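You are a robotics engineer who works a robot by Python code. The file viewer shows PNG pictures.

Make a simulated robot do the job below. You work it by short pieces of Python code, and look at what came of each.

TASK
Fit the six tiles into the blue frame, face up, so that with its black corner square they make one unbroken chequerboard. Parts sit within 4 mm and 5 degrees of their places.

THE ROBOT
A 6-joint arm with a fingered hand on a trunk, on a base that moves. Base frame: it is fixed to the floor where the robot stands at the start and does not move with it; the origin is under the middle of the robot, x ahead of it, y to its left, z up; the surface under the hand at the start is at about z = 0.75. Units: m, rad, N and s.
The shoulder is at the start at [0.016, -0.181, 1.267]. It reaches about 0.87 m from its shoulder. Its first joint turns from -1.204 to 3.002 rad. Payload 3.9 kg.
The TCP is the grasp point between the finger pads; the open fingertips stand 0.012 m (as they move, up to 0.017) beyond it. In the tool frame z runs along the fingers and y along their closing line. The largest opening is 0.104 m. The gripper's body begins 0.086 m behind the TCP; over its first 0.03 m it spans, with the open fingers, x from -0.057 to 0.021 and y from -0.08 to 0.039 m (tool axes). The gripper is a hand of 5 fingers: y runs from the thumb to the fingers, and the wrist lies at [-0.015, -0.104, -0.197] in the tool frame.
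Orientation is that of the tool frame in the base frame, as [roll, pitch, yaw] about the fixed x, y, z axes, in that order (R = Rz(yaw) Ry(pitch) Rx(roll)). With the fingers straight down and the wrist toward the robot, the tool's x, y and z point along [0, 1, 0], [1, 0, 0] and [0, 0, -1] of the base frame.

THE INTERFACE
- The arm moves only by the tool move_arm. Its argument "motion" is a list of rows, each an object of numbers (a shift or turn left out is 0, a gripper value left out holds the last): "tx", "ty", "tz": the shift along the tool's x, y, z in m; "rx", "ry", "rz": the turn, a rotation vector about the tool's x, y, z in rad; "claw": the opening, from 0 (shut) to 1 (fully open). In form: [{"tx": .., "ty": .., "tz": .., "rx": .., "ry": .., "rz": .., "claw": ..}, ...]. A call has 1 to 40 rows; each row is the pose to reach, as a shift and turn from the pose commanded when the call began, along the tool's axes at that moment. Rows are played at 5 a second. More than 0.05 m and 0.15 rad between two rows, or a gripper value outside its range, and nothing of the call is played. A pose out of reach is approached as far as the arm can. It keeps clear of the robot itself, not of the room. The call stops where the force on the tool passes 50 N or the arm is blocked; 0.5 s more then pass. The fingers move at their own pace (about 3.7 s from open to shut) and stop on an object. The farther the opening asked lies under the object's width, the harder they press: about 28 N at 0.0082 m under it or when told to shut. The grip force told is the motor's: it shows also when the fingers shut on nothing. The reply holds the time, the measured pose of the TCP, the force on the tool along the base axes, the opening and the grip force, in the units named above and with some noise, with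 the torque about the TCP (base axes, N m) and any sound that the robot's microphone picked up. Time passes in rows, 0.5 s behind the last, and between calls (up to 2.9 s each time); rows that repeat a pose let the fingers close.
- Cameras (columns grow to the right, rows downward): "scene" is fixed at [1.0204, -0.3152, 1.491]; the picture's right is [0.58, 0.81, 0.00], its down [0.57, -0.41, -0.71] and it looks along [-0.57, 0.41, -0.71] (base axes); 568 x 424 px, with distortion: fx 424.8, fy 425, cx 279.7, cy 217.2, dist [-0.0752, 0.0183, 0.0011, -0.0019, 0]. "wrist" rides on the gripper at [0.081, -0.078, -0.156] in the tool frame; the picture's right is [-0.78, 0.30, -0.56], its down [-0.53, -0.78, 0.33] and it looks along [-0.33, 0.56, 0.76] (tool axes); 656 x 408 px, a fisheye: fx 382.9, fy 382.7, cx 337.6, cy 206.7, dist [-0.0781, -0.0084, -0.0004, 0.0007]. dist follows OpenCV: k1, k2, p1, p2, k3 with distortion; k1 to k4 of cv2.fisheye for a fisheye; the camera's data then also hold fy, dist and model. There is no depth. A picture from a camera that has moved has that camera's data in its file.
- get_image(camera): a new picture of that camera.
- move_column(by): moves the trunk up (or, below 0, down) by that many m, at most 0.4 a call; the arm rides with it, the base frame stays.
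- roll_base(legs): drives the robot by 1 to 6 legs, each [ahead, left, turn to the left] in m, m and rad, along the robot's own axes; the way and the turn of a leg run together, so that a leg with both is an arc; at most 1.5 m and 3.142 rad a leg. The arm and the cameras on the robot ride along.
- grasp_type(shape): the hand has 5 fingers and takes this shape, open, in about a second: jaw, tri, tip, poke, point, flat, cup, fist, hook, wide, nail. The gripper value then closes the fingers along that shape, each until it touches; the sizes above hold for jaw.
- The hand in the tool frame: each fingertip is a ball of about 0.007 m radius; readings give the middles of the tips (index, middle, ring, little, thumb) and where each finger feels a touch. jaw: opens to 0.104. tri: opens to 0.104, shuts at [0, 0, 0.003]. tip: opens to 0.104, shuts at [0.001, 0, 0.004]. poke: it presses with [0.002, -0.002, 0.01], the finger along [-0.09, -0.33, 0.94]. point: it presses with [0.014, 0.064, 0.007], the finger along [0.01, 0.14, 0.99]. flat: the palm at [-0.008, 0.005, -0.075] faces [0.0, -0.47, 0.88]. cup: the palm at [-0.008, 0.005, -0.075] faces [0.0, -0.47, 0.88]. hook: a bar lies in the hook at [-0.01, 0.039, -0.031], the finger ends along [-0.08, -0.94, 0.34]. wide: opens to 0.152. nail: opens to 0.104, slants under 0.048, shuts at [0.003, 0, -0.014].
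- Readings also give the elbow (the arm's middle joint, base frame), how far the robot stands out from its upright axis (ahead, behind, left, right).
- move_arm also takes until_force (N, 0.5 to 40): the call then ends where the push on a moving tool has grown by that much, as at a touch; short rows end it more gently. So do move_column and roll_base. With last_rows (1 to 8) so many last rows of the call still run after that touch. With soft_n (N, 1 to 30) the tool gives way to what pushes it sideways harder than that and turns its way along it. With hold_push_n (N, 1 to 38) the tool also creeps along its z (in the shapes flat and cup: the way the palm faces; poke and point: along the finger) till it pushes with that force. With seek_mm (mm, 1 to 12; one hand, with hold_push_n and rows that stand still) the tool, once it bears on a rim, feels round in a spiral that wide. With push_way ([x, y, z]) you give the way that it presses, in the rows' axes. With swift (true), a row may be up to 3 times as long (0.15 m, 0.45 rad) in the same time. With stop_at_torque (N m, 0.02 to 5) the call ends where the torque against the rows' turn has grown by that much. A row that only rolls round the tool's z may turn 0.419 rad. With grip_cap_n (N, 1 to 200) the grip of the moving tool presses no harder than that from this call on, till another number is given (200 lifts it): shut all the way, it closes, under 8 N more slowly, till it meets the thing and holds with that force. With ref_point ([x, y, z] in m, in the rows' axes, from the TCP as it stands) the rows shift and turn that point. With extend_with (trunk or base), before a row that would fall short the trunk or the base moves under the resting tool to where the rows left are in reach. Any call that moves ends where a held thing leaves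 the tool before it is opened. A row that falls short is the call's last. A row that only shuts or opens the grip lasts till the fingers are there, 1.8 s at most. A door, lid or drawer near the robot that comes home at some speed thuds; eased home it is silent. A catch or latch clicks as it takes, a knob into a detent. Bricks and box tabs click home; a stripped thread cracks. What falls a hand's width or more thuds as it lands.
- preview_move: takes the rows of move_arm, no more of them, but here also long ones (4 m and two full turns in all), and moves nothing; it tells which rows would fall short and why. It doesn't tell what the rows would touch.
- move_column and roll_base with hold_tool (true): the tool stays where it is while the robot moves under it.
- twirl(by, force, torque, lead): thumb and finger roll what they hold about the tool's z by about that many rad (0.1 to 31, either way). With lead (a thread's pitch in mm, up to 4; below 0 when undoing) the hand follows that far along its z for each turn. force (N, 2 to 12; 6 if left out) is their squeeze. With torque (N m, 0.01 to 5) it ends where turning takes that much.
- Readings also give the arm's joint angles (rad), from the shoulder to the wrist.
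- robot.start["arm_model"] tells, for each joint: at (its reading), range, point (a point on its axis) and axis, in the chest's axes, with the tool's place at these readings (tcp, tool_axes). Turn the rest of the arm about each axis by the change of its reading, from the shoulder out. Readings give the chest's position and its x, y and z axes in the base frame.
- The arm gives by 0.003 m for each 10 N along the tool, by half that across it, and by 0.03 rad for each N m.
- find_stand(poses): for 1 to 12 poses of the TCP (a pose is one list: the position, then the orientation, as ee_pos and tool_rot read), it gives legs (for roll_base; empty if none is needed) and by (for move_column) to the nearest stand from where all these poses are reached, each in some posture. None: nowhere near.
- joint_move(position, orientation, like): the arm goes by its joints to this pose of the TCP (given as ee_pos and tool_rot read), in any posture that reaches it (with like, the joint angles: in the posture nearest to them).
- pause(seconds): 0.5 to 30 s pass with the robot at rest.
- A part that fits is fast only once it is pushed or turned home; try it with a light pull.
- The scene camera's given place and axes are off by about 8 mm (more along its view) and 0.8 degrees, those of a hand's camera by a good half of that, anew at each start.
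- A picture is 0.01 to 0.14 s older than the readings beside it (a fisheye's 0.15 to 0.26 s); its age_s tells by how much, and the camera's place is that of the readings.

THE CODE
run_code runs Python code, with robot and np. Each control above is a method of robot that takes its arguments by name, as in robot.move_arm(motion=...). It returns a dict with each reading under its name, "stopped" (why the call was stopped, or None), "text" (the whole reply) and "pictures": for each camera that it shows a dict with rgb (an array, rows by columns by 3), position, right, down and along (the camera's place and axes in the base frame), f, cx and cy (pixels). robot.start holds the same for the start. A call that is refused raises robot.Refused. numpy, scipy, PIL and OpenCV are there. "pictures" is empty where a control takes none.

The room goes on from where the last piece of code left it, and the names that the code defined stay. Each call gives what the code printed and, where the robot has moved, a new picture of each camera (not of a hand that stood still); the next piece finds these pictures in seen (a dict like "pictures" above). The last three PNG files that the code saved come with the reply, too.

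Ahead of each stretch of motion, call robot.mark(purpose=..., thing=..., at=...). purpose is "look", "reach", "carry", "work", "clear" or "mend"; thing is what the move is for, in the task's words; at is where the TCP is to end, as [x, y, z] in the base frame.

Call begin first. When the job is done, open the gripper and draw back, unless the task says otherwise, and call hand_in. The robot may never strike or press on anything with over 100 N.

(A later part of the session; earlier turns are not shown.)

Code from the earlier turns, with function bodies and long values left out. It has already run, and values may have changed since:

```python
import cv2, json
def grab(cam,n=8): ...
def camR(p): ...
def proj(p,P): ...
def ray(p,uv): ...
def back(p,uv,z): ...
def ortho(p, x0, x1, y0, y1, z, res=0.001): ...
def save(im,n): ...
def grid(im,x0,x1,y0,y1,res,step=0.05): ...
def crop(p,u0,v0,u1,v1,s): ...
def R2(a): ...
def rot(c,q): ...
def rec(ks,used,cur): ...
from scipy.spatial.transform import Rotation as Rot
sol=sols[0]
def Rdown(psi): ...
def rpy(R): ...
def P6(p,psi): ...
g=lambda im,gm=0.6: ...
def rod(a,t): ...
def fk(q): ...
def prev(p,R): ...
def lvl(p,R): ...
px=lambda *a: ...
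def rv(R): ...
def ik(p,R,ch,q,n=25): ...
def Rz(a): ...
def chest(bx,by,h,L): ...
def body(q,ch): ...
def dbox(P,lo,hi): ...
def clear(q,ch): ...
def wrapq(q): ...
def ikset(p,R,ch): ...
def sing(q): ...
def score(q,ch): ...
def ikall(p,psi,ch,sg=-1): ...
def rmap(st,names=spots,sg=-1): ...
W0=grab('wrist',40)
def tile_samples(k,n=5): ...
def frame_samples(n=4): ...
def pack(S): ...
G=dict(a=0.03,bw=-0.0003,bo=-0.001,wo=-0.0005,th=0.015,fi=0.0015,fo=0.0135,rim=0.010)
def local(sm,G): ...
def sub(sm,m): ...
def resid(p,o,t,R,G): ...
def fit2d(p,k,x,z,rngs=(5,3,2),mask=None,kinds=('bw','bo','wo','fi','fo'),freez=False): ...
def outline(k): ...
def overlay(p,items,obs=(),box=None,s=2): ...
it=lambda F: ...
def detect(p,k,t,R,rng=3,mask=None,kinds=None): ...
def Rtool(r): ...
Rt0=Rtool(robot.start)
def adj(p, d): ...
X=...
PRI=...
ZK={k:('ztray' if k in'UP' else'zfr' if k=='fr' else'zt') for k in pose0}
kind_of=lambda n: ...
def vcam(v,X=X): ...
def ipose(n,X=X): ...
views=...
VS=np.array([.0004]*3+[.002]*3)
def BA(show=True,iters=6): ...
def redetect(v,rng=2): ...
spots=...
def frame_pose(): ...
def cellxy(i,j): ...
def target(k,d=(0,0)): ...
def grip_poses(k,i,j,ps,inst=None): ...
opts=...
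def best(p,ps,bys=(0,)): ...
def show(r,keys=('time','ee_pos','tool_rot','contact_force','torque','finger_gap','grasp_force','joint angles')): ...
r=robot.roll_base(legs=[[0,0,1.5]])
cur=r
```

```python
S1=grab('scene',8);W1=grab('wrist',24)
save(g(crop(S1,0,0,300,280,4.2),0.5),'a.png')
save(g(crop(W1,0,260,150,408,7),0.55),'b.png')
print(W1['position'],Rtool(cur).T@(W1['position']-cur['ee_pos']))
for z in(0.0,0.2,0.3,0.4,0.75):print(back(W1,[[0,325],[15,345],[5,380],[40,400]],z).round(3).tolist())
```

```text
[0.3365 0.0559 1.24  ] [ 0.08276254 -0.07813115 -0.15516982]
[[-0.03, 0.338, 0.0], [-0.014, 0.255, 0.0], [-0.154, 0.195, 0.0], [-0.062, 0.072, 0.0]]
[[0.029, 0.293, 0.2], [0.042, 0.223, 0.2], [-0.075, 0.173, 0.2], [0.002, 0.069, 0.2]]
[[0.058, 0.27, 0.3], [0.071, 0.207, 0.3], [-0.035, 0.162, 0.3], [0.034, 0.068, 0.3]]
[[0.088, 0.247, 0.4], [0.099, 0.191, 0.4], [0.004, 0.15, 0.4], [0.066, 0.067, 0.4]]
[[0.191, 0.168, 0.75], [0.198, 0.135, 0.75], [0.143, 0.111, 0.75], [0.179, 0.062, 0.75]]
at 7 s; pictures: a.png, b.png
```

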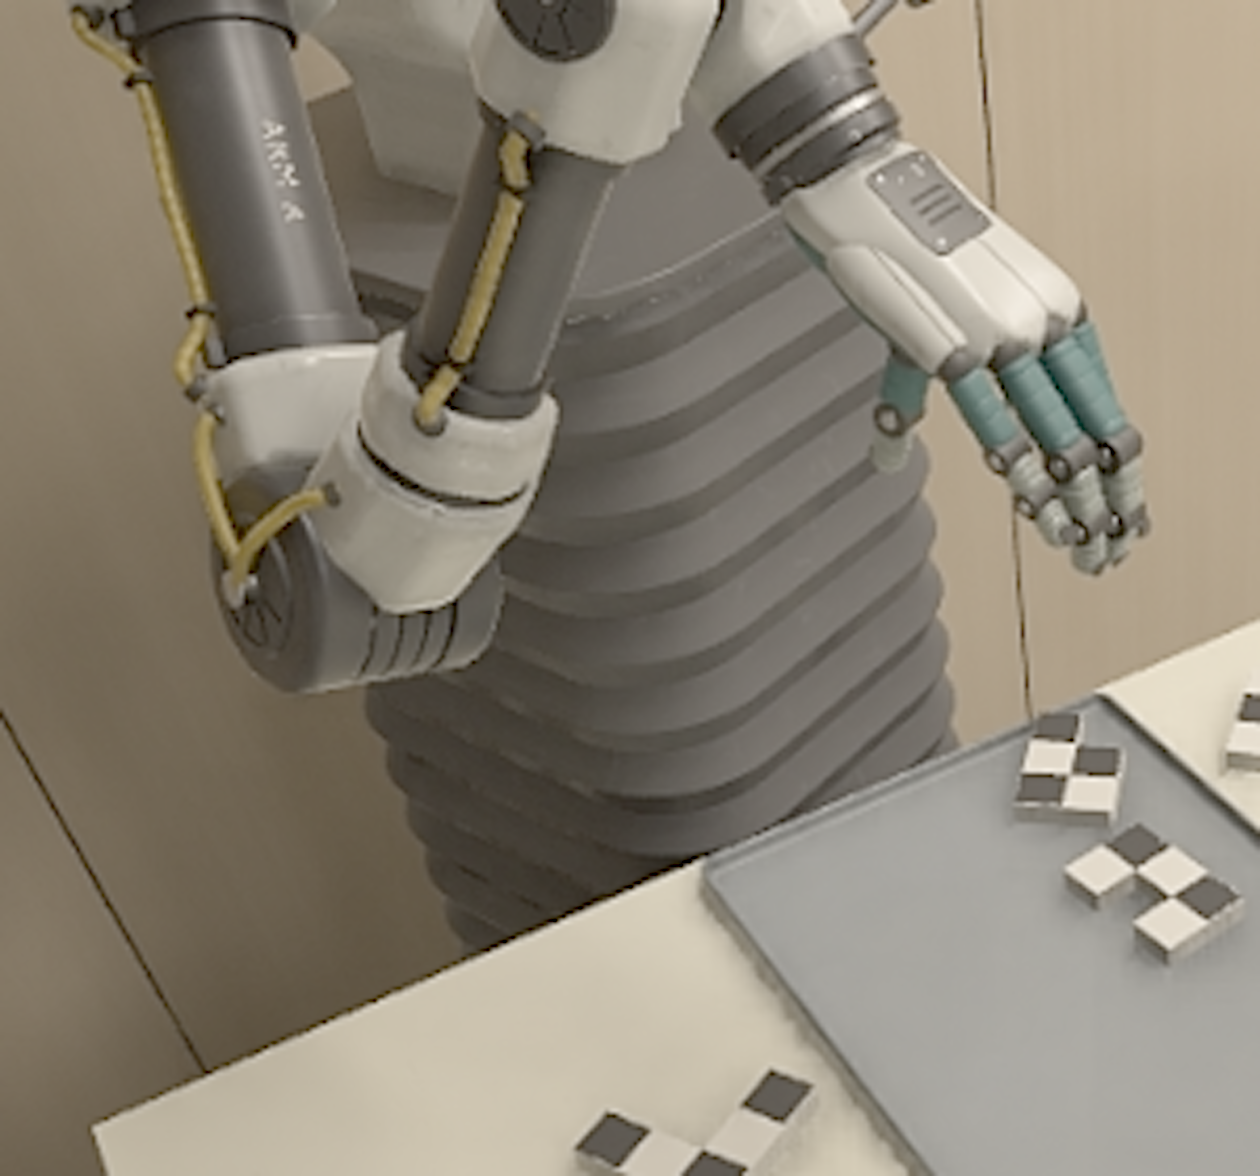

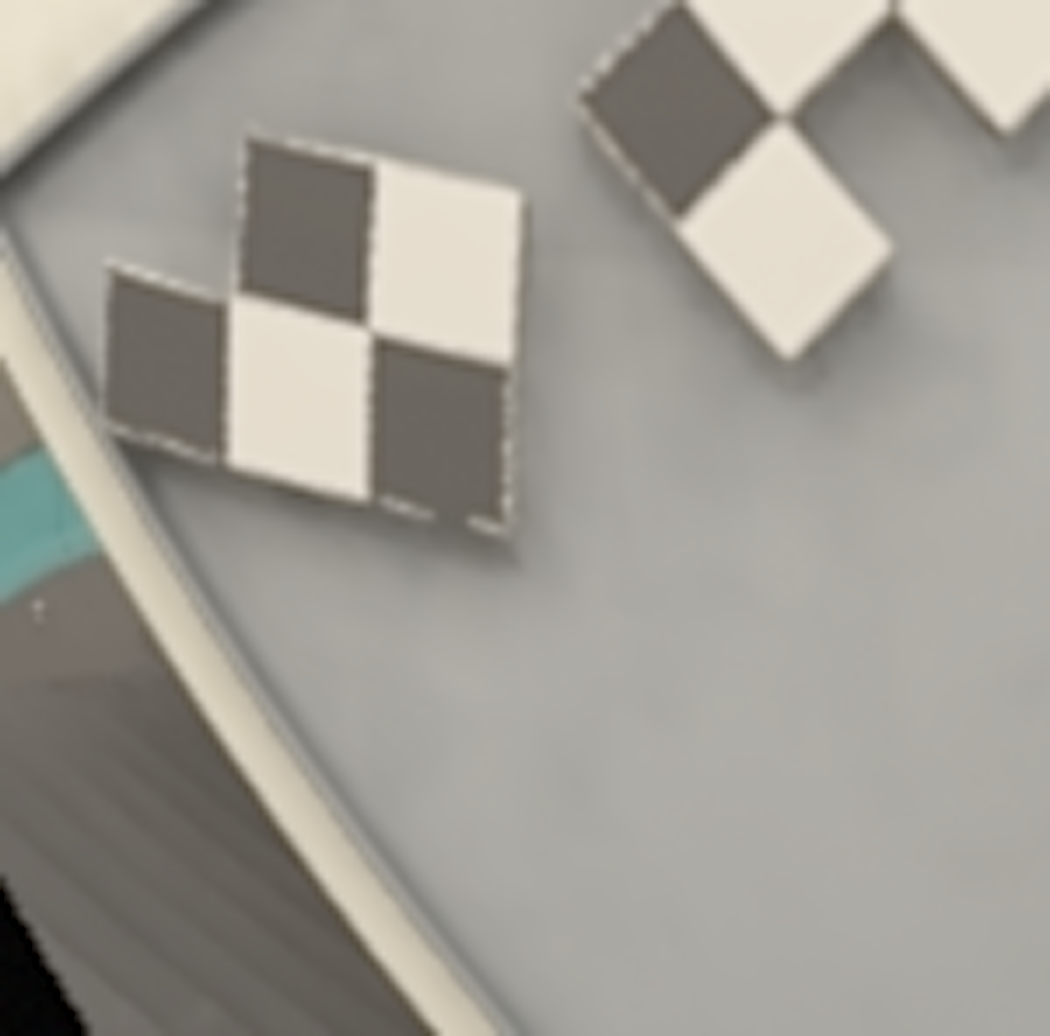

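```python
def add_view(p,r,insts,mask=None,rngs=(6,3,2),vs=None,name=None):
    vid=name or 'v%d'%len(views)
    v=dict(p=p,cam='wrist',id=vid,tcp=np.array(r['ee_pos']),obs={},mask=mask,r={k:x for k,x in r.items() if k!='pictures'});X[vid]=np.zeros(6);PRI[vid]=(np.zeros(6),VS if vs is None else vs)
    pc=vcam(v)
    for n in insts:
        x,o,e=fit2d(pc,kind_of(n),X[n],X[ZK[n]][0],rngs,mask)
        if x is None: print(n,'not found');continue
        print(n,'shift',((x[:3]-X[n])*1000).round(1),len(o['uv']),round(e,2))
        v['obs'][n]=detect(pc,kind_of(n),np.r_[x[:2],x[3]],Rz(x[2]),2.5,mask)
    views.append(v);return v
def vshow(v,name='a.png',box=None,s=2,extra=()):
    save(overlay(vcam(v),[(kind_of(n),*ipose(n)) for n in v['obs']]+list(extra),v['obs'].values(),box,s),name)
v=add_view(W1,cur,['U','P','J','fr']);BA(False);redetect(v);BA();vshow(v)
Sc=adj(S1,X['scene']);Wc=vcam(v)
for uv in ((364,715),(385,770),(405,825),(443,920),(936,520),(955,720)):
    D=ray(Sc,np.array(uv)/4.2-0.38)[0]; n=np.array([-D[1],D[0]]);n/=np.linalg.norm(n)
    print(uv,n.round(3),(R2(0.411).T@n).round(3),(n@Sc['position'][:2]).round(3))
print('cupboard',back(Sc,[[310+512/8-.44,50+835/8-.44]],0))
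print('table edge',back(Wc,[[0,260+340/7],[430/7,260+1030/7]],0.75))
for z in(0.2,0.25,0.3):print(back(Wc,np.array([[0,470],[45,445],[0,605],[100,550]])/7+[0,260],z).round(3).tolist())
```

```text
U shift [-2.  -3.3  1. ] 75 0.1
P shift [-1.8 -3.8  6.7] 59 0.14
J shift [-1.9 -3.2  0.8] 28 0.09
fr shift [-2.1 -3.2  0.4] 152 0.14
scene [ 3.36 -0.85 12.68  5.36  1.06  1.75] +- [3.8 4.3 6.  1.4 2.8 2.7]
wrist [ 2.67 -0.05  3.11 -2.2   7.19 -3.81] +- [2.4 2.1 3.2 2.5 2.4 3. ]
zt [770.67] +- [4.7]
ztray [774.31] +- [4.7]
zfr [770.36] +- [4.8]
zin [766.] +- [1000.]
a [30.01] +- [0.2]
bw [-0.28] +- [0.1]
bo [-1.28] +- [0.1]
wo [-0.24] +- [0.1]
th [15.46] +- [0.7]
fi [0.91] +- [0.2]
fo [12.39] +- [0.3]
rim [9.59] +- [0.3]
V [ 445.9  -183.25 2076.65] +- [2.7 2.4 5.2]
L [ 699.09 -269.38 2182.49] +- [4.1 3.2 5.5]
F [ 803.68  -15.24 2205.26] +- [4.8 2.9 7.1]
U [401.97 130.95 131.55] +- [2.6 2.1 4.8]
P [ 274.24  128.84 2405.63] +- [2.2 2.  6.6]
J [ 289.53  290.99 -850.85] +- [2.5 2.7 8.4]
fr [504.46 336.82 -94.  ] +- [3.4 3.1 4. ]
v0 [-0.03 -0.08 -0.06  0.15  0.24  0.3 ] +- [0.4 0.4 0.4 1.6 1.7 1.6]
v2 [ 0.04  0.06  0.08 -1.09 -0.76 -0.39] +- [0.4 0.4 0.4 1.6 1.7 1.6]
None {'V': (63, 0.05), 'L': (51, 0.12), 'F': (58, 0.09), 'U': (88, 0.05), 'P': (65, 0.13), 'J': (49, 0.11), 'fr': (203, 0.06)}
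v0 {'V': (72, 0.17), 'L': (65, 0.21), 'F': (64, 0.12), 'U': (56, 0.06), 'fr': (17, 0.18)}
v2 {'U': (75, 0.07), 'P': (60, 0.11), 'J': (36, 0.09), 'fr': (191, 0.1)}
(364, 715) [-0.096 -0.995] [-0.485 -0.874] 0.208
(385, 770) [-0.095 -0.995] [-0.485 -0.874] 0.209
(405, 825) [-0.094 -0.996] [-0.484 -0.875] 0.21
(443, 920) [-0.094 -0.996] [-0.484 -0.875] 0.21
(936, 520) [-0.452 -0.892] [-0.771 -0.637] -0.185
(955, 720) [-0.451 -0.893] [-0.77  -0.638] -0.183
cupboard [[-0.31047494  1.32916311  0.        ]]
table edge [[0.21292867 0.17756497 0.75      ]
 [0.20909286 0.03250619 0.75      ]]
[[0.035, 0.278, 0.2], [0.065, 0.272, 0.2], [-0.005, 0.238, 0.2], [0.063, 0.227, 0.2]]
[[0.049, 0.267, 0.25], [0.078, 0.262, 0.25], [0.011, 0.23, 0.25], [0.076, 0.218, 0.25]]
[[0.064, 0.256, 0.3], [0.091, 0.251, 0.3], [0.028, 0.221, 0.3], [0.089, 0.21, 0.3]]
at 7 s; pictures: a.png
```

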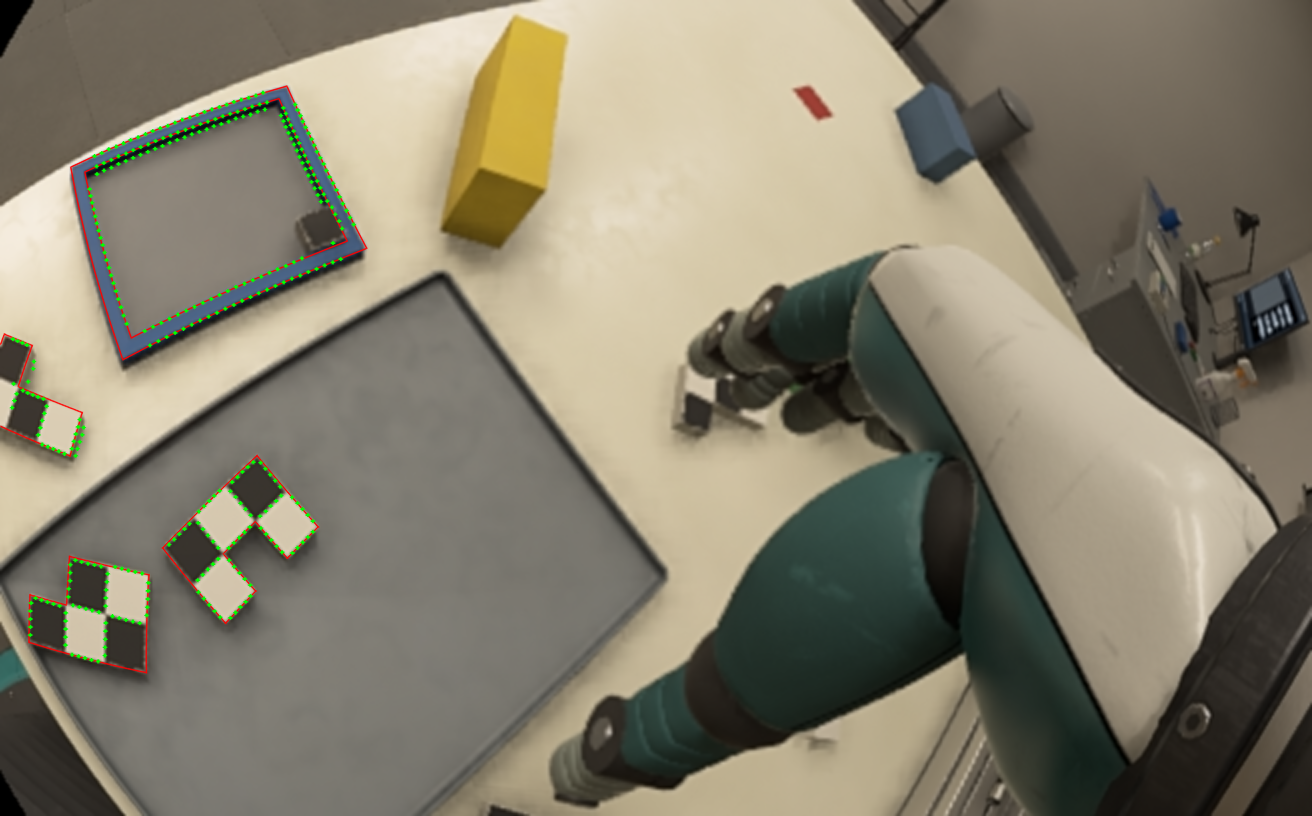

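```python
print('marks at -90 0 90 180')
for by in (0.2,0.3,0.4,0.5,0.6):
  for h in (0,20):
    for L in (0.045,-0.08): rmap((0,by,h,L),spots,-1)
def chest_of(r):
    A=np.array(r['chest axes']).T;U,_,V=np.linalg.svd(A);return np.array(r['chest position']),U@V
ch=chest_of(cur);qc=np.array(cur['joint angles'])
CAMt=np.array([0.081,-0.078,-0.156]);CAMR=camR(W0)@Rt0
def cam_at(p,R):
    c=dict(W0);c['position']=np.array(p)+R@CAMt;c['right'],c['down'],c['along']=CAMR@R.T;return c
rng=np.random.default_rng(0);res=[]
want=np.array([[0.27,-0.42,0.05],[0.27,-0.42,0.5],[0.35,-0.25,0.0],[0.15,-0.24,0.2],[-0.31,-0.35,0.0]])
for n in range(30000):
    q=np.array([rng.uniform(-0.9,0.6),rng.uniform(0.1,1.2),0,rng.uniform(0.7,2.2),rng.uniform(-2,1.5),rng.uniform(-1.8,-0.4),rng.uniform(-2.5,1.5)])
    t,R,pts,_=fk(q);p=ch[0]+ch[1]@t;R=ch[1]@R
    if p[2]<0.88 or p[2]>1.05 or R[2,2]>-0.8: continue
    c=cam_at(p,R)
    if c['position'][0]>0.13 or c['position'][1]>-0.26: continue
    uv=proj(c,want)
    if uv[:,0].min()<25 or uv[:,0].max()>300 or uv[:,1].min()<30 or uv[:,1].max()>385: continue
    P,rr=body(q,ch)
    if (P[:,0]-rr).min()<-0.2 or score(q,ch)<0.1: continue
    res.append((np.linalg.norm(p-[0.6,-0.2,0.9]),q,p,R))
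res.sort(key=lambda x:x[0])
for d,q,p,R in res[:12]:print(round(d,3),q.round(2),p.round(3),'psi',np.degrees(np.arctan2(R[1,1],R[0,1])).round(),'z',R[:,2].round(2),cam_at(p,R)['position'].round(2))
```

```text
marks at -90 0 90 180
0.20   0  0.04 F:...|.....|.....|.....|.. L:...|.....|.....|.....|.. V:#..|..###o#####o#....|## U:...|.....|.....|.....|.. P:...|.....|.....|.....|.. J:...|.....|.....|.....|.. fr:...|.....|.....|.....|..
0.20   0 -0.08 F:...|.....|.....|.....|.. L:...|.....|.....|.....|.. V:...|.####o#####o.....|.. U:...|.....|.....|.....|.. P:...|.....|.....|.....|.. J:...|.....|.....|.....|.. fr:...|.....|.....|.....|..
0.20  20  0.04 F:...|.....|.....|.....|.. L:...|.....|.....|.....|.. V:.##o#####o#####o####.|.. U:...|.....|...##o###..|.. P:...|.....|.....|#....|.. J:...|.....|.....|.....|.. fr:...|.....|.....|.#...|..
0.20  20 -0.08 F:...|.....|.....|.....|.. L:...|#####o#....|.....|.. V:...|##...|.....|###..|.. U:...|.....|...##o#....|.. P:...|.....|.....|#....|.. J:...|.....|.....|.....|.. fr:...|.....|.....|.##..|..
0.30   0  0.04 F:...|.....|.....|.....|.. L:...|.....|.....|.....|.. V:###o#####o####.|.....|.. U:...|.....|.....|.....|.. P:...|.....|....#o.....|.. J:...|.....|.....|.....|.. fr:...|.....|.....|#....|..
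0.30   0 -0.08 F:...|.....|.....|.....|.. L:...|.....|.....|.....|.. V:..#o#####o#####o.....|.. U:...|.....|...##|.....|.. P:...|.....|...##o.....|.. J:...|.....|.....|.....|.. fr:...|.....|.....|.....|..
0.30  20  0.04 F:...|.....|.....|.....|.. L:...|.....|.....|.....|.. V:###o#####o.####o.....o## U:...|.....|#####o###..|.. P:...|.....|..###o###..|.. J:...|.....|.....|.....|.. fr:..#|.....|.....|.##..|..
0.30  20 -0.08 F:...|.....|.....|.....|.. L:...|.....|.....|.....|.. V:..#|.....|.....o###..|.. U:...|.....o###.#o##...|.. P:...|.....|.....|..##.|.. J:...|.....|.....|.....|.. fr:...|.....|.....|#....|..
0.40   0  0.04 F:...|.....|.....|.....|.. L:...|.....|.....|.....|.. V:.##o#####o#....|.....|.. U:...|.....|#####o##...|.. P:...|.....o#####o##...|.. J:...|.....|.....|.....|.. fr:...|.....|.....|#....|..
0.40   0 -0.08 F:...|.....|.....|.....|.. L:...|.....|.....|.....|.. V:###o#####o###..|.....|.# U:...|.....o#####o.....|.. P:...|.....o##..#o#....|.. J:...|.....|.....|.....|.. fr:...|.....|.....|.....|..
0.40  20  0.04 F:...|.....|.....|.....|.. L:...|.....|.....|.....|.. V:###o####.|##...|.....|.. U:..#o#####o#####o###..|.. P:...|...##o#####o#####|.. J:...|.....|...##o###..|.. fr:##.|.....|...##o#####o..
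0.40  20 -0.08 F:...|.....|.....|.....|.. L:...|.....|.....|.....|.. V:##.|.....|...#.|.....|.. U:...|.###.|.....|.##..|.. P:...|.....|.....|....#o.. J:...|.....|.....o###..|.. fr:...|.....|..###o#....|..
0.50   0  0.04 F:...|.....|.....|.....|.. L:...|.....|.....|.....|.. V:...|####.|.....|.....|.. U:#..|.####o#####o###..|.# P:...|.####o#####o##...|.. J:...|.....|.####o#....|.. fr:...|.....|....#o#....|..
0.50   0 -0.08 F:...|.....|.....|.....|.. L:...|.....|.....|.....|.. V:.##o#####o.....|.....|.. U:...|#####o#####o.....|.. P:...o####.|.....o##...|.. J:...|.....|.####o#....|.. fr:...|.....|....#o.....|..
0.50  20  0.04 F:...|.....|.....|.....|.. L:...|.....|.....|.....|.. V:..#o#####|.....|.....|.. U:.##o#####o##.##o####.|.. P:.##o####.|.....o#####o.. J:...|.....o#####o####.|.. fr:...|.....o#####o###..|..
0.50  20 -0.08 F:...|.....|.....|.....|.. L:...|.....|.....|.....|.. V:##.|.....|.....|.....|.. U:...|#....|.....|..##.|.. P:...|.....|.....|.....|.. J:...|.....|.....|..##.|.. fr:...|.....o#####o#....|..
0.60   0  0.04 F:...|.....|.....|.....|.. L:...|.....|.....|.....|.. V:...|.....|.....|.....|.. U:###o#####o#####|.....|.# P:###o#####o#####o##...|.. J:...|...##o#####o##...|.. fr:.#.|.....|.####o.....|..
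0.60   0 -0.08 F:...|.....|.....|.....|.. L:...|.....|.....|.....|.. V:...|.....|.....|.....|.. U:..#o#####o#####o.....|.. P:...o#....|.....o##...|.. J:...|...##o....#o##...|.. fr:...|.....|#####o.....|..
0.60  20  0.04 F:...|.....|.....|.....|.. L:...|.....|.....|.....|.. V:...|.....|.....|.....|.. U:###o####.|.####o#..#.|## P:###o##...|.....o#####o.. J:..#o#####o.....o#####|.. fr:.##o#####o#####o####.|..
0.60  20 -0.08 F:...|.....|.....|.....|.. L:...|.....|.....|.....|.. V:...|.....|.....|.....|.. U:#..|.....|.....|.###.|.. P:...|.....|.....|.....|.. J:...|##...|.....|.....|#. fr:...|#####o#####o##...|..
at 7 s; pictures: none, as the robot has not moved
```

```python
res=[]
for n in range(12000):
    p=np.array([rng.uniform(0.05,0.3),rng.uniform(-0.5,-0.22),rng.uniform(0.88,1.0)])
    R=Rot.from_rotvec([rng.uniform(-.4,.4),rng.uniform(-.2,.5),0]).as_matrix()@Rdown(rng.uniform(-1,1.6))
    c=cam_at(p,R)
    if c['position'][0]>0.13 or c['position'][1]>-0.26: continue
    uv=proj(c,want);vis=(uv[:,0]>15)&(uv[:,0]<300)&(uv[:,1]>30)&(uv[:,1]<390)
    if not vis[:3].all(): continue
    for q in ikset(p,R,ch):
        if q[5]>0: continue
        P,rr=body(q,ch)
        if (P[:,0]-rr).min()<-0.22 or score(q,ch)<0.1: continue
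        res.append((np.linalg.norm(p-[0.6,-0.2,0.9])-0.1*vis.sum(),q,p,R,vis))
res.sort(key=lambda x:x[0]);print(len(res))
def jpath(qa,qb,ch):
    out=[];pa=ch[0]+ch[1]@fk(qa)[0];pb=ch[0]+ch[1]@fk(qb)[0]
    for s in np.linspace(0,1,21):
        q=qa+(qb-qa)*s;p=ch[0]+ch[1]@fk(q)[0];u=np.clip((p-pa)@(pb-pa)/((pb-pa)@(pb-pa)),0,1)
        out.append(np.r_[p,np.linalg.norm(p-pa-u*(pb-pa)),clear(q,ch)])
    return np.array(out)
for d,q,p,R,vis in res[:12]:
    jp=jpath(qc,q,ch)
    print(round(d,3),vis*1,q.round(2),p.round(3),'psi',np.degrees(np.arctan2(R[1,1],R[0,1])).round(),'z',R[:,2].round(2),cam_at(p,R)['position'].round(2),'dev',jp[:,3].max().round(2),jp[:,4:6].min(0).round(2))
```

```text
0
at 7 s; pictures: none, as the robot has not moved
```

```python
for p in ([0.2,-0.4,0.9],[0.2,-0.5,0.9],[0.2,-0.6,0.95],[0.24,-0.3,0.88],[0.2,-0.7,1.0]):
  for ps in (-45,0,45):
    R=Rdown(np.radians(ps));c=cam_at(p,R)
    print(p,ps,c['position'].round(2),proj(c,want).round().tolist())
    for q in ikset(p,R,ch):
        if q[5]<0:
            P,rr=body(q,ch);print('     ',q.round(2),'minx',(P[:,0]-rr).min().round(2),np.round(clear(q,ch),2),round(sing(q),3),'dev',jpath(qc,q,ch)[:,3].max().round(2))
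```

```text
[0.2, -0.4, 0.9] -45 [ 0.2  -0.29  1.06] [[151.0, 302.0], [180.0, 273.0], [88.0, 289.0], [105.0, 366.0], [210.0, 489.0]]
[0.2, -0.4, 0.9] 0 [ 0.12 -0.32  1.06] [[170.0, 311.0], [213.0, 288.0], [129.0, 256.0], [91.0, 309.0], [84.0, 464.0]]
[0.2, -0.4, 0.9] 45 [ 0.09 -0.4   1.06] [[179.0, 330.0], [229.0, 322.0], [182.0, 266.0], [119.0, 264.0], [2.0, 345.0]]
[0.2, -0.5, 0.9] -45 [ 0.2  -0.39  1.06] [[118.0, 311.0], [120.0, 288.0], [58.0, 295.0], [69.0, 374.0], [182.0, 498.0]]
[0.2, -0.5, 0.9] 0 [ 0.12 -0.42  1.06] [[138.0, 291.0], [158.0, 254.0], [101.0, 236.0], [57.0, 283.0], [54.0, 445.0]]
[0.2, -0.5, 0.9] 45 [ 0.09 -0.5   1.06] [[166.0, 294.0], [208.0, 260.0], [173.0, 233.0], [110.0, 221.0], [-8.0, 310.0]]
[0.2, -0.6, 0.95] -45 [ 0.2  -0.49  1.11] [[87.0, 320.0], [67.0, 305.0], [34.0, 303.0], [41.0, 379.0], [153.0, 499.0]]
[0.2, -0.6, 0.95] 0 [ 0.12 -0.52  1.11] [[108.0, 274.0], [105.0, 227.0], [77.0, 222.0], [31.0, 262.0], [29.0, 422.0]]
[0.2, -0.6, 0.95] 45 [ 0.09 -0.6   1.11] [[154.0, 262.0], [184.0, 209.0], [162.0, 206.0], [103.0, 189.0], [-10.0, 278.0]]
[0.24, -0.3, 0.88] -45 [ 0.24 -0.19  1.04] [[190.0, 307.0], [251.0, 280.0], [123.0, 295.0], [151.0, 374.0], [246.0, 490.0]]
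      [-1.15  0.51 -0.    2.43 -0.46 -1.32  1.8 ] minx -0.14 [0.22 0.03 0.01] 0.049 dev 0.18
[0.24, -0.3, 0.88] 0 [ 0.16 -0.22  1.04] [[198.0, 342.0], [264.0, 341.0], [152.0, 286.0], [121.0, 349.0], [113.0, 492.0]]
[0.24, -0.3, 0.88] 45 [ 0.13 -0.3   1.04] [[180.0, 370.0], [234.0, 391.0], [181.0, 303.0], [116.0, 311.0], [3.0, 382.0]]
[0.2, -0.7, 1.0] -45 [ 0.2  -0.59  1.16] [[60.0, 327.0], [26.0, 317.0], [14.0, 310.0], [17.0, 381.0], [126.0, 499.0]]
[0.2, -0.7, 1.0] 0 [ 0.12 -0.62  1.16] [[81.0, 258.0], [65.0, 204.0], [56.0, 209.0], [11.0, 243.0], [9.0, 399.0]]
[0.2, -0.7, 1.0] 45 [ 0.09 -0.7   1.16] [[144.0, 233.0], [167.0, 169.0], [154.0, 183.0], [98.0, 162.0], [-10.0, 249.0]]
at 7 s; pictures: none, as the robot has not moved
```

```python
pk,psk,plc,psp=grip_poses('L',1.75,4,90);print(pk,psk,plc,psp)
for z in(0.77,0.86):
    for q in ikset(np.r_[pk,z],Rdown(np.radians(psk)),ch):
        print(z,q.round(2),np.round(clear(q,ch),2),round(sing(q),3))
        if z>0.8 and q[5]<0: qL=q;print(jpath(qc,q,ch)[::2].round(2))
print(prev(np.r_[pk,0.86],Rdown(np.radians(psk))))
```

```text
[ 0.67755145 -0.23867277] 35.047640304815786 [0.48768526 0.39868257] 84.61423160088276
0.77 [ 0.61  0.53  0.    0.63  0.93 -0.84 -0.87] [0.11 0.1  0.6 ] 0.035
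0.86 [ 0.43  0.63  0.    1.13  0.88 -1.06 -0.53] [0.2  0.11 0.95] 0.089
[[ 0.44  0.02  1.09  0.    0.22  0.08  0.  ]
 [ 0.43  0.08  1.12  0.08  0.22  0.08  0.31]
 [ 0.41  0.13  1.18  0.15  0.22  0.08  0.44]
 [ 0.43  0.13  1.27  0.22  0.23  0.09  0.56]
 [ 0.49  0.08  1.36  0.28  0.23  0.09  0.67]
 [ 0.59 -0.01  1.39  0.34  0.23  0.09  0.79]
 [ 0.7  -0.11  1.35  0.38  0.24  0.1   0.91]
 [ 0.78 -0.2   1.24  0.36  0.24  0.1   0.96]
 [ 0.8  -0.26  1.09  0.26  0.25  0.11  0.99]
 [ 0.76 -0.27  0.95  0.12  0.25  0.11  1.01]
 [ 0.68 -0.24  0.86  0.    0.2   0.11  0.95]]
0.86 [ 0.48  0.74  0.    0.72 -1.96  0.94  2.18] [0.2  0.12 0.69] 0.077
would fall short: row 1 (row 1: joint 6 at its end (1 is at the shoulder); short by 0.231 m and 0.122 rad; another posture of the arm reaches the last pose; with extend_with the robot looks for a place from which the rows are in reach)
at 7 s; pictures: scene, wrist
```

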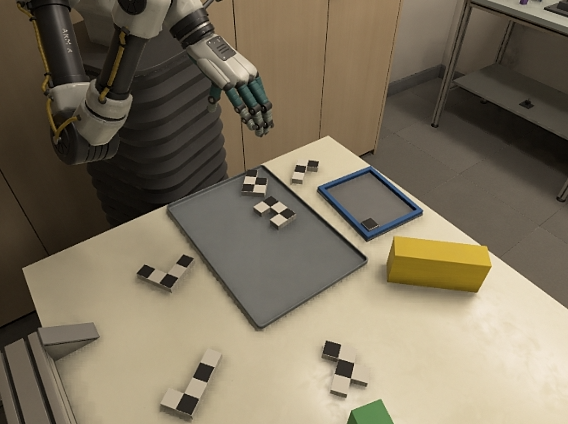

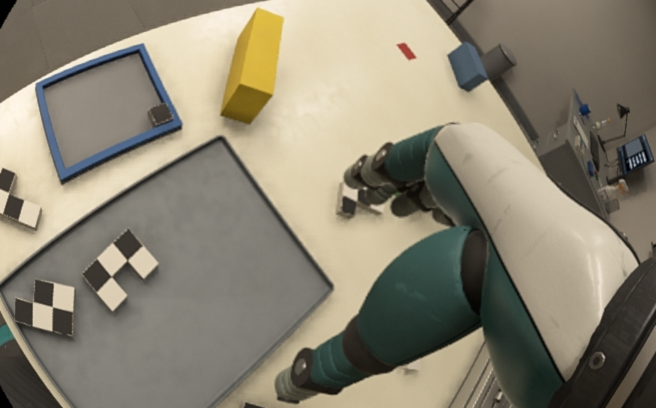

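```python
robot.mark(purpose='reach',thing='long L tile',at=[float(pk[0]),float(pk[1]),0.773])
r=robot.grasp_type(shape='tri');print(r['fingertips'],r['finger_gap']);cur=r
try:
    r=robot.joint_move(position=[float(pk[0]),float(pk[1]),0.86],orientation=P6([0,0,0],psk)[3:],like=[float(x) for x in qL]);print(r['text']);cur=r
except robot.Refused as e: print('refused',e)
```

```text
[[0.0089, 0.0578, 0.0025], [-0.009, 0.0587, 0.0037], [-0.0247, -0.0078, -0.0505], [-0.037, -0.0093, -0.0567], [-0.0006, -0.0597, 0.0021]] 0.1018
time: 14.0
ee_pos: [0.6779, -0.2406, 0.8588]
tool_rot: [-3.138, 0.003, 2.184]
contact_force: [0.0, -0.2, 0.2]
torque: [0.02, 0.05, 0.0]
finger_gap: 0.1018
grasp_force: 0.0
shape: tri
fingertips: [[0.0089, 0.0578, 0.0025], [-0.009, 0.0587, 0.0037], [-0.0253, -0.0069, -0.0551], [-0.0361, -0.0072, -0.0619], [-0.0006, -0.0597, 0.0021]]
joint angles: [0.426, 0.628, 0.0, 1.143, 0.862, -1.059, -0.515]
elbow: [0.2865, -0.2843, 1.084]
trunk travel left (down, up): [-0.416, 0.041]
robot x, y, heading: [0.0011, 0.0016, 0.411]
stands out: [0.604, 0.308, 0.284, 0.574]
chest position: [-0.0224, -0.016, 1.3139]
chest axes: [[0.916, 0.4011, -0.0061], [-0.4011, 0.916, 0.0035], [0.007, -0.0008, 1.0]]
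stops so far: 1
at 14 s; pictures: scene, wrist
```

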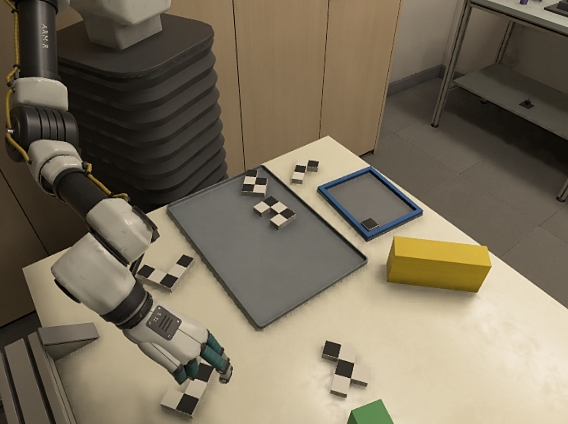

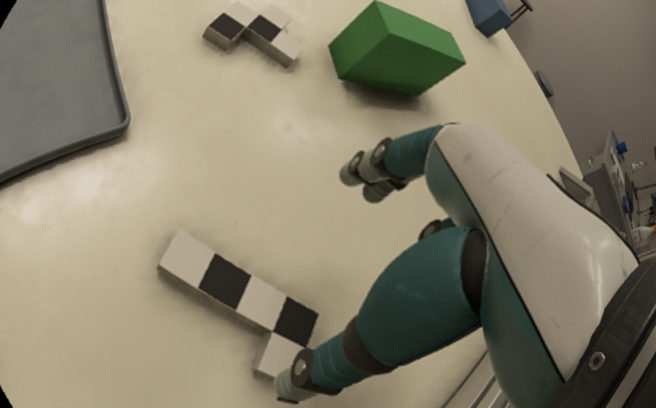

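```python
W2=grab('wrist',24);S2=grab('scene',4)
print(Rtool(cur).T@(W2['position']-cur['ee_pos']),Rot.from_matrix(CAMR.T@camR(W2)@Rtool(cur)).as_rotvec())
print(Rot.from_matrix(CAMR.T@camR(W1)@Rtool(views[2]['r'])).as_rotvec())
v=add_view(W2,cur,['L','F'],rngs=(10,5,2));BA(False);redetect(v);BA()
def tips_on(im,pc,r,box,s):
    T=np.array(r['fingertips'])@Rtool(r).T+r['ee_pos']
    for t in T[[0,1,4]]:
        u=(proj(pc,t)-box[:2]+.5)*s-.5;cv2.circle(im,(int(u[0]),int(u[1])),int(0.007*pc['f']/np.linalg.norm(t-pc['position'])*s),(255,255,0),1,cv2.LINE_AA)
    return im
box=(140,120,440,408)
save(tips_on(overlay(vcam(v),[('L',*ipose('L'))],[v['obs']['L']],box,4),vcam(v),cur,box,4),'a.png')
box=(150,310,260,424);Sc=adj(S2,X['scene'])
save(tips_on(overlay(Sc,[('L',*ipose('L'))],[],box,9),Sc,cur,box,9),'b.png')
```

```text
[ 0.08165453 -0.07641934 -0.15487211] [ 0.00278413 -0.00249155 -0.00258773]
[0.00257811 0.00099604 0.00163129]
L shift [ -3.3   1.7 -10.8] 60 0.12
F shift [ -0.6   3.  -18. ] 33 0.12
scene [-1.1  -3.42 18.41  5.5   2.1   2.61] +- [2.  2.9 3.  1.3 2.  1.8]
wrist [ 3.04  1.56  2.24 -3.75  6.81 -5.16] +- [2.1 1.8 2.9 1.8 2.1 2.3]
zt [773.61] +- [3.6]
ztray [777.43] +- [3.6]
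zfr [773.27] +- [3.6]
zin [766.] +- [1000.]
a [29.79] +- [0.1]
bw [-0.22] +- [0.1]
bo [-1.26] +- [0.1]
wo [-0.27] +- [0.1]
th [15.4] +- [0.5]
fi [0.89] +- [0.2]
fo [12.31] +- [0.2]
rim [9.52] +- [0.3]
V [ 442.86 -183.52 2075.14] +- [1.4 1.5 4.4]
L [ 693.84 -269.47 2176.05] +- [1.5 1.6 3.1]
F [ 798.17  -17.17 2200.54] +- [1.4 1.4 5.2]
U [399.69 128.51 130.71] +- [1.2 1.3 3.9]
P [ 272.8   126.5  2404.98] +- [1.4 1.4 6. ]
J [ 288.09  287.63 -852.42] +- [1.4 1.5 8. ]
fr [501.51 332.91 -94.94] +- [1.3 1.4 3. ]
v0 [-0.05 -0.03 -0.14  1.17 -0.42 -1.3 ] +- [0.4 0.4 0.4 1.6 1.5 1.3]
v2 [-0.04  0.08  0.02 -0.57 -0.54 -0.97] +- [0.4 0.4 0.4 1.5 1.7 1.5]
v3 [ 0.12 -0.07  0.13 -1.86 -0.23  2.32] +- [0.4 0.4 0.4 1.6 1.8 1.4]
None {'V': (63, 0.06), 'L': (51, 0.11), 'F': (58, 0.1), 'U': (88, 0.06), 'P': (65, 0.13), 'J': (49, 0.11), 'fr': (203, 0.06)}
v0 {'V': (72, 0.17), 'L': (65, 0.24), 'F': (64, 0.13), 'U': (56, 0.07), 'fr': (17, 0.16)}
v2 {'U': (75, 0.09), 'P': (60, 0.1), 'J': (36, 0.09), 'fr': (191, 0.1)}
v3 {'L': (62, 0.11), 'F': (48, 0.11)}
at 14 s; pictures: a.png, b.png
```

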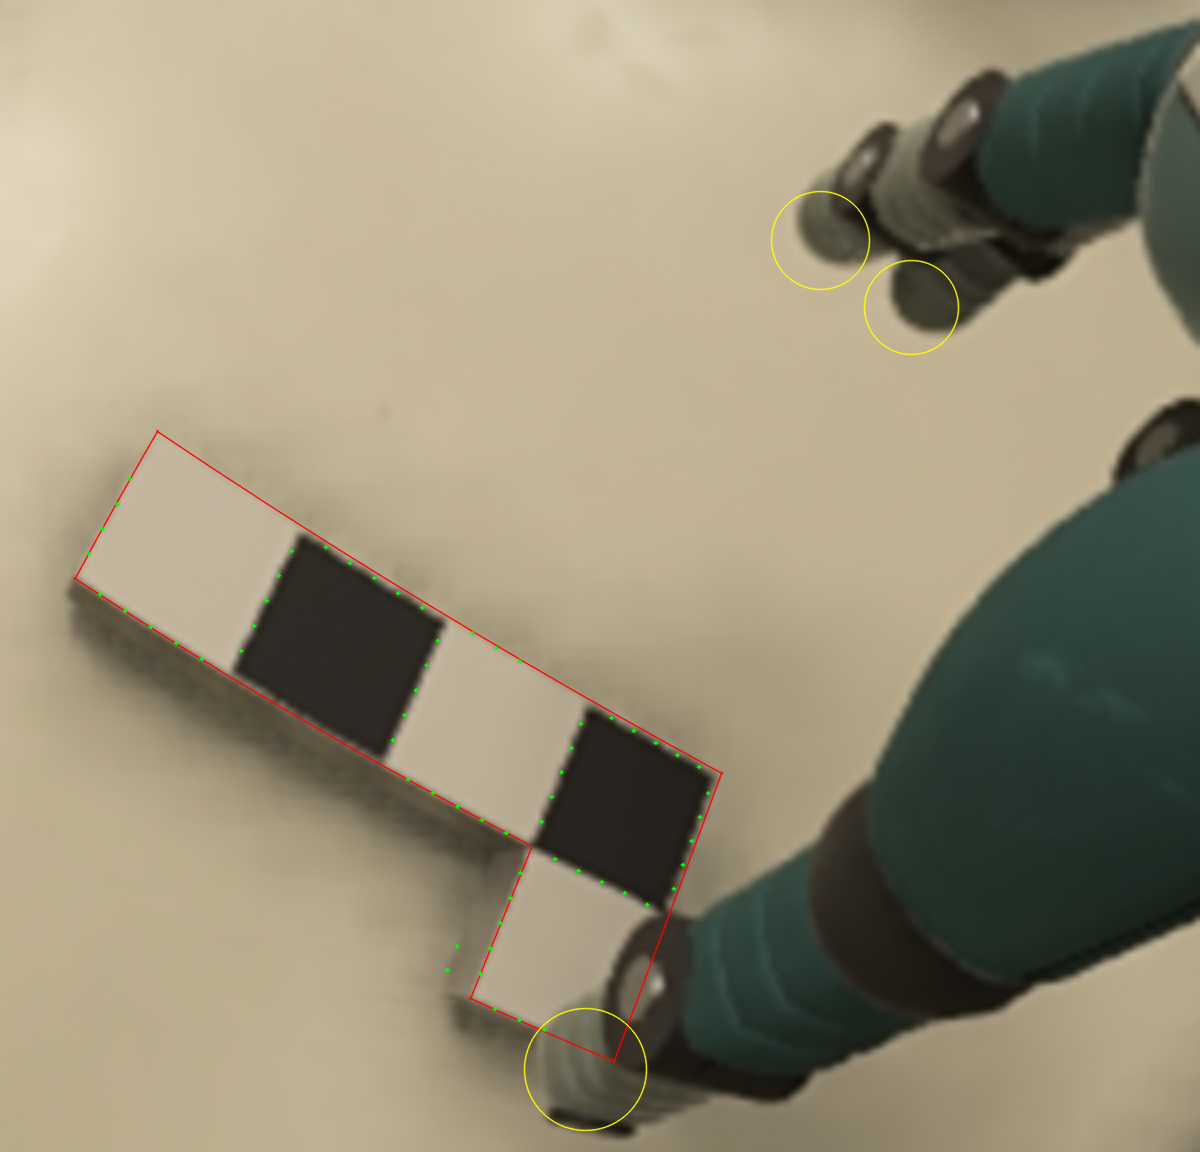

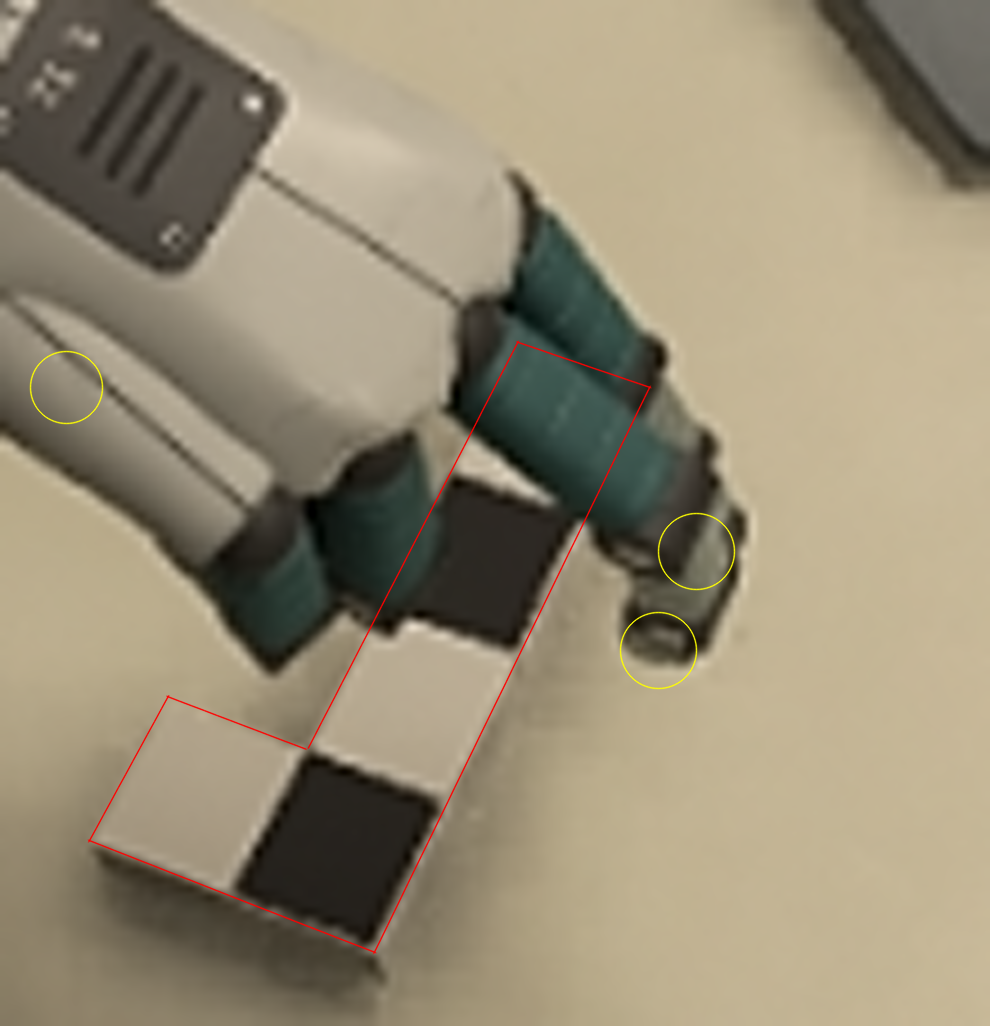

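```python
# mean mount rotation from the readings so far
Ms=[camR(W0)@Rt0,camR(W1)@Rtool(views[2]['r']),camR(W2)@Rtool(cur)]
CAMR=Rot.from_matrix(Ms).mean().as_matrix()
def tool_of(p):
    R=camR(p).T@CAMR;return p['position']-R@CAMt,R
def now():
    return tool_of(robot.get_image(camera='wrist')['pictures']['wrist'])
def psi_of(R): return np.degrees(np.arctan2(R[1,1],R[0,1]))
def rows_of(poses,base=None):
    p0,R0=base or now();out=[]
    for x in poses:
        d=dict(zip(('tx','ty','tz','rx','ry','rz'),map(float,np.r_[R0.T@(x[0]-p0),Rot.from_matrix(R0.T@x[1]).as_rotvec()])))
        if len(x)>2 and x[2] is not None: d['claw']=float(x[2])
        out.append(d)
    return out
def seg(a,b,n,claw=None,ease=True):
    w=Rot.from_matrix(b[1]@a[1].T).as_rotvec();out=[]
    for i in range(1,n+1):
        s=i/n;s=(1-np.cos(np.pi*s))/2*0.7+0.3*s if ease else s
        out.append((a[0]+(np.array(b[0])-a[0])*s,Rot.from_rotvec(w*s).as_matrix()@a[1],claw))
    return out
def check(poses,r=None,ch=None,q=None,verbose=True):
    r=r or cur;ch=ch or chest_of(r);q=np.array(r['joint angles']) if q is None else q;out=[]
    for x in poses:
        qn,ok=ik(np.array(x[0]),x[1],ch,q,40);out.append(np.r_[ok,clear(qn,ch),sing(qn),-np.abs(qn-q).max()]);q=qn
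    if verbose:print('model ok/table/self/limit/sing/-step',np.min(out,0).round(3),'end q',q.round(2))
    return q,np.min(out,0)
def pv(poses): print(robot.preview_move(motion=rows_of(poses))['text'].split('\n')[0])
def go(poses,**kw):
    global cur
    cur=robot.move_arm(motion=rows_of(poses),**kw);show(cur);p,R=now()
    print('  tool',p.round(4),'psi %.2f'%psi_of(R),'err mm',((p-poses[-1][0])*1000).round(1),'mrad',(Rot.from_matrix(R@poses[-1][1].T).as_rotvec()*1000).round(1));return cur
pk,psk,plc,psp=grip_poses('L',1.8,4,90);Rk=Rdown(np.radians(psk));print(pk,psk,now()[0],psi_of(now()[1]))
path=seg(now(),(np.r_[pk,0.782],Rk),10,0.48)
check(path+[(np.r_[pk,0.768],Rk)]);pv(path+[(np.r_[pk,0.768],Rk)])
```

```text
[ 0.67349539 -0.24007261] 34.678642738089025 [ 0.67871424 -0.23906672  0.85758044] 35.0035678607995
model ok/table/self/limit/sing/-step [ 1.     0.106  0.099  0.662  0.043 -0.112] end q [ 0.56  0.53  0.    0.7   0.92 -0.84 -0.83]
every row is in reach
at 14 s; pictures: scene, wrist
```

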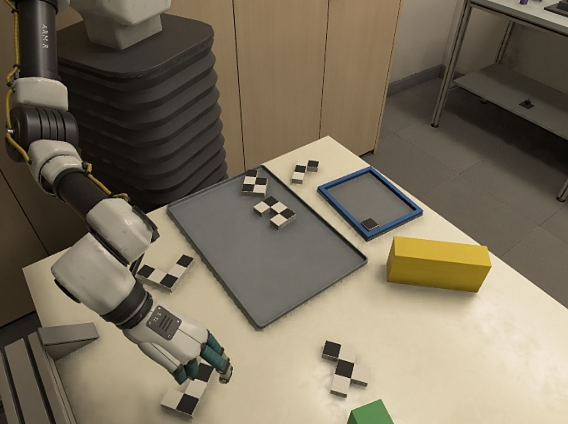

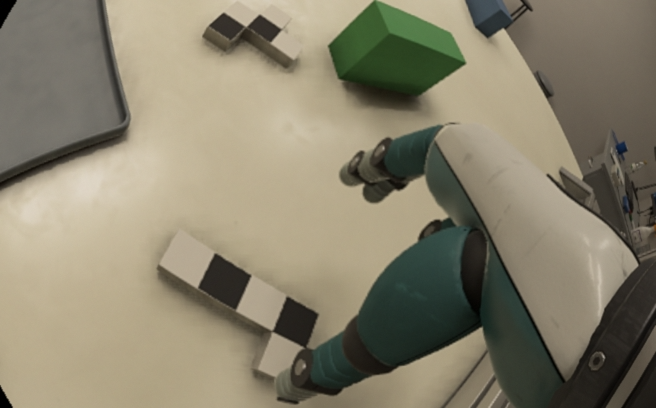

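```python
r=go(seg(now(),(np.r_[pk,0.786],Rk),11,0.42));print(r['fingertips'])
W3=grab('wrist',24)
print(Rtool(cur).T@(W3['position']-cur['ee_pos']))
v=add_view(W3,cur,['L','F'],rngs=(10,5,2));BA(False);redetect(v);BA()
box=(240,150,480,380)
save(tips_on(overlay(vcam(v),[('L',*ipose('L'))],[v['obs']['L']],box,5),vcam(v),cur,box,5),'a.png')
```

```text
stopped: None | time 16.4 | ee_pos [0.6714, -0.2401, 0.7862] | tool_rot [3.138, -0.002, 2.178] | contact_force [-0.2, -0.4, -0.4] | torque [0.03, 0.0, 0.0] | finger_gap 0.0435 | grasp_force 0.1 | joint angles [0.483, 0.553, 0.0, 0.871, 0.897, -0.901, -0.71]
   joints allow a turn about the tool's z of [1.745, -0.175]
   stops so far 1
  tool [ 0.6732 -0.2401  0.786 ] psi 34.75 err mm [-0.3  0.   0. ] mrad [ 2.2 -1.5  1.2]
[[0.009, 0.0291, 0.0039], [-0.0093, 0.0302, 0.0041], [-0.0253, -0.0069, -0.0551], [-0.0361, -0.0072, -0.0619], [-0.0003, -0.0296, 0.0023]]
[ 0.08023573 -0.07627173 -0.15581486]
L shift [ 1.9 -1.3  4.4] 40 0.15
F not found
scene [ 0.27 -2.81 17.05  5.22  1.52  2.93] +- [1.9 2.8 2.9 1.3 2.  1.8]
wrist [ 2.47  0.98  2.47 -3.8   8.75 -5.29] +- [2.1 1.7 2.9 1.7 2.  2.2]
zt [773.08] +- [3.5]
ztray [776.76] +- [3.5]
zfr [772.62] +- [3.5]
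zin [766.] +- [1000.]
a [29.82] +- [0.1]
bw [-0.18] +- [0.1]
bo [-1.26] +- [0.1]
wo [-0.28] +- [0.1]
th [15.43] +- [0.5]
fi [0.89] +- [0.2]
fo [12.29] +- [0.2]
rim [9.55] +- [0.3]
V [ 443.77 -183.55 2075.14] +- [1.4 1.4 4.4]
L [ 695.27 -269.65 2177.72] +- [1.5 1.5 2.8]
F [ 799.68  -17.02 2201.71] +- [1.3 1.3 5.1]
U [400.58 128.84 130.44] +- [1.2 1.3 3.9]
P [ 273.56  126.85 2404.57] +- [1.3 1.4 5.9]
J [ 288.95  288.   -852.54] +- [1.3 1.5 8. ]
fr [502.64 333.35 -94.95] +- [1.2 1.4 3. ]
v0 [-0.02 -0.03 -0.09  1.77 -0.32 -0.94] +- [0.4 0.4 0.3 1.5 1.5 1.3]
v2 [-0.01  0.02  0.05 -0.32 -0.38 -0.88] +- [0.4 0.4 0.4 1.5 1.6 1.5]
v3 [ 0.81 -0.62  0.17 -3.12 -1.39  2.69] +- [0.3 0.3 0.3 1.6 1.8 1.3]
v4 [-0.76  0.61 -0.12  0.43  0.23 -0.96] +- [0.3 0.3 0.3 1.9 2.  1.7]
v0 {'V': (72, 0.18), 'L': (65, 0.23), 'F': (64, 0.14), 'U': (56, 0.06), 'fr': (17, 0.18)}
v2 {'U': (75, 0.09), 'P': (60, 0.1), 'J': (36, 0.1), 'fr': (191, 0.09)}
v3 {'L': (62, 0.13), 'F': (48, 0.09)}
v4 {'L': (42, 0.13)}
at 16 s; pictures: scene, wrist, a.png
```

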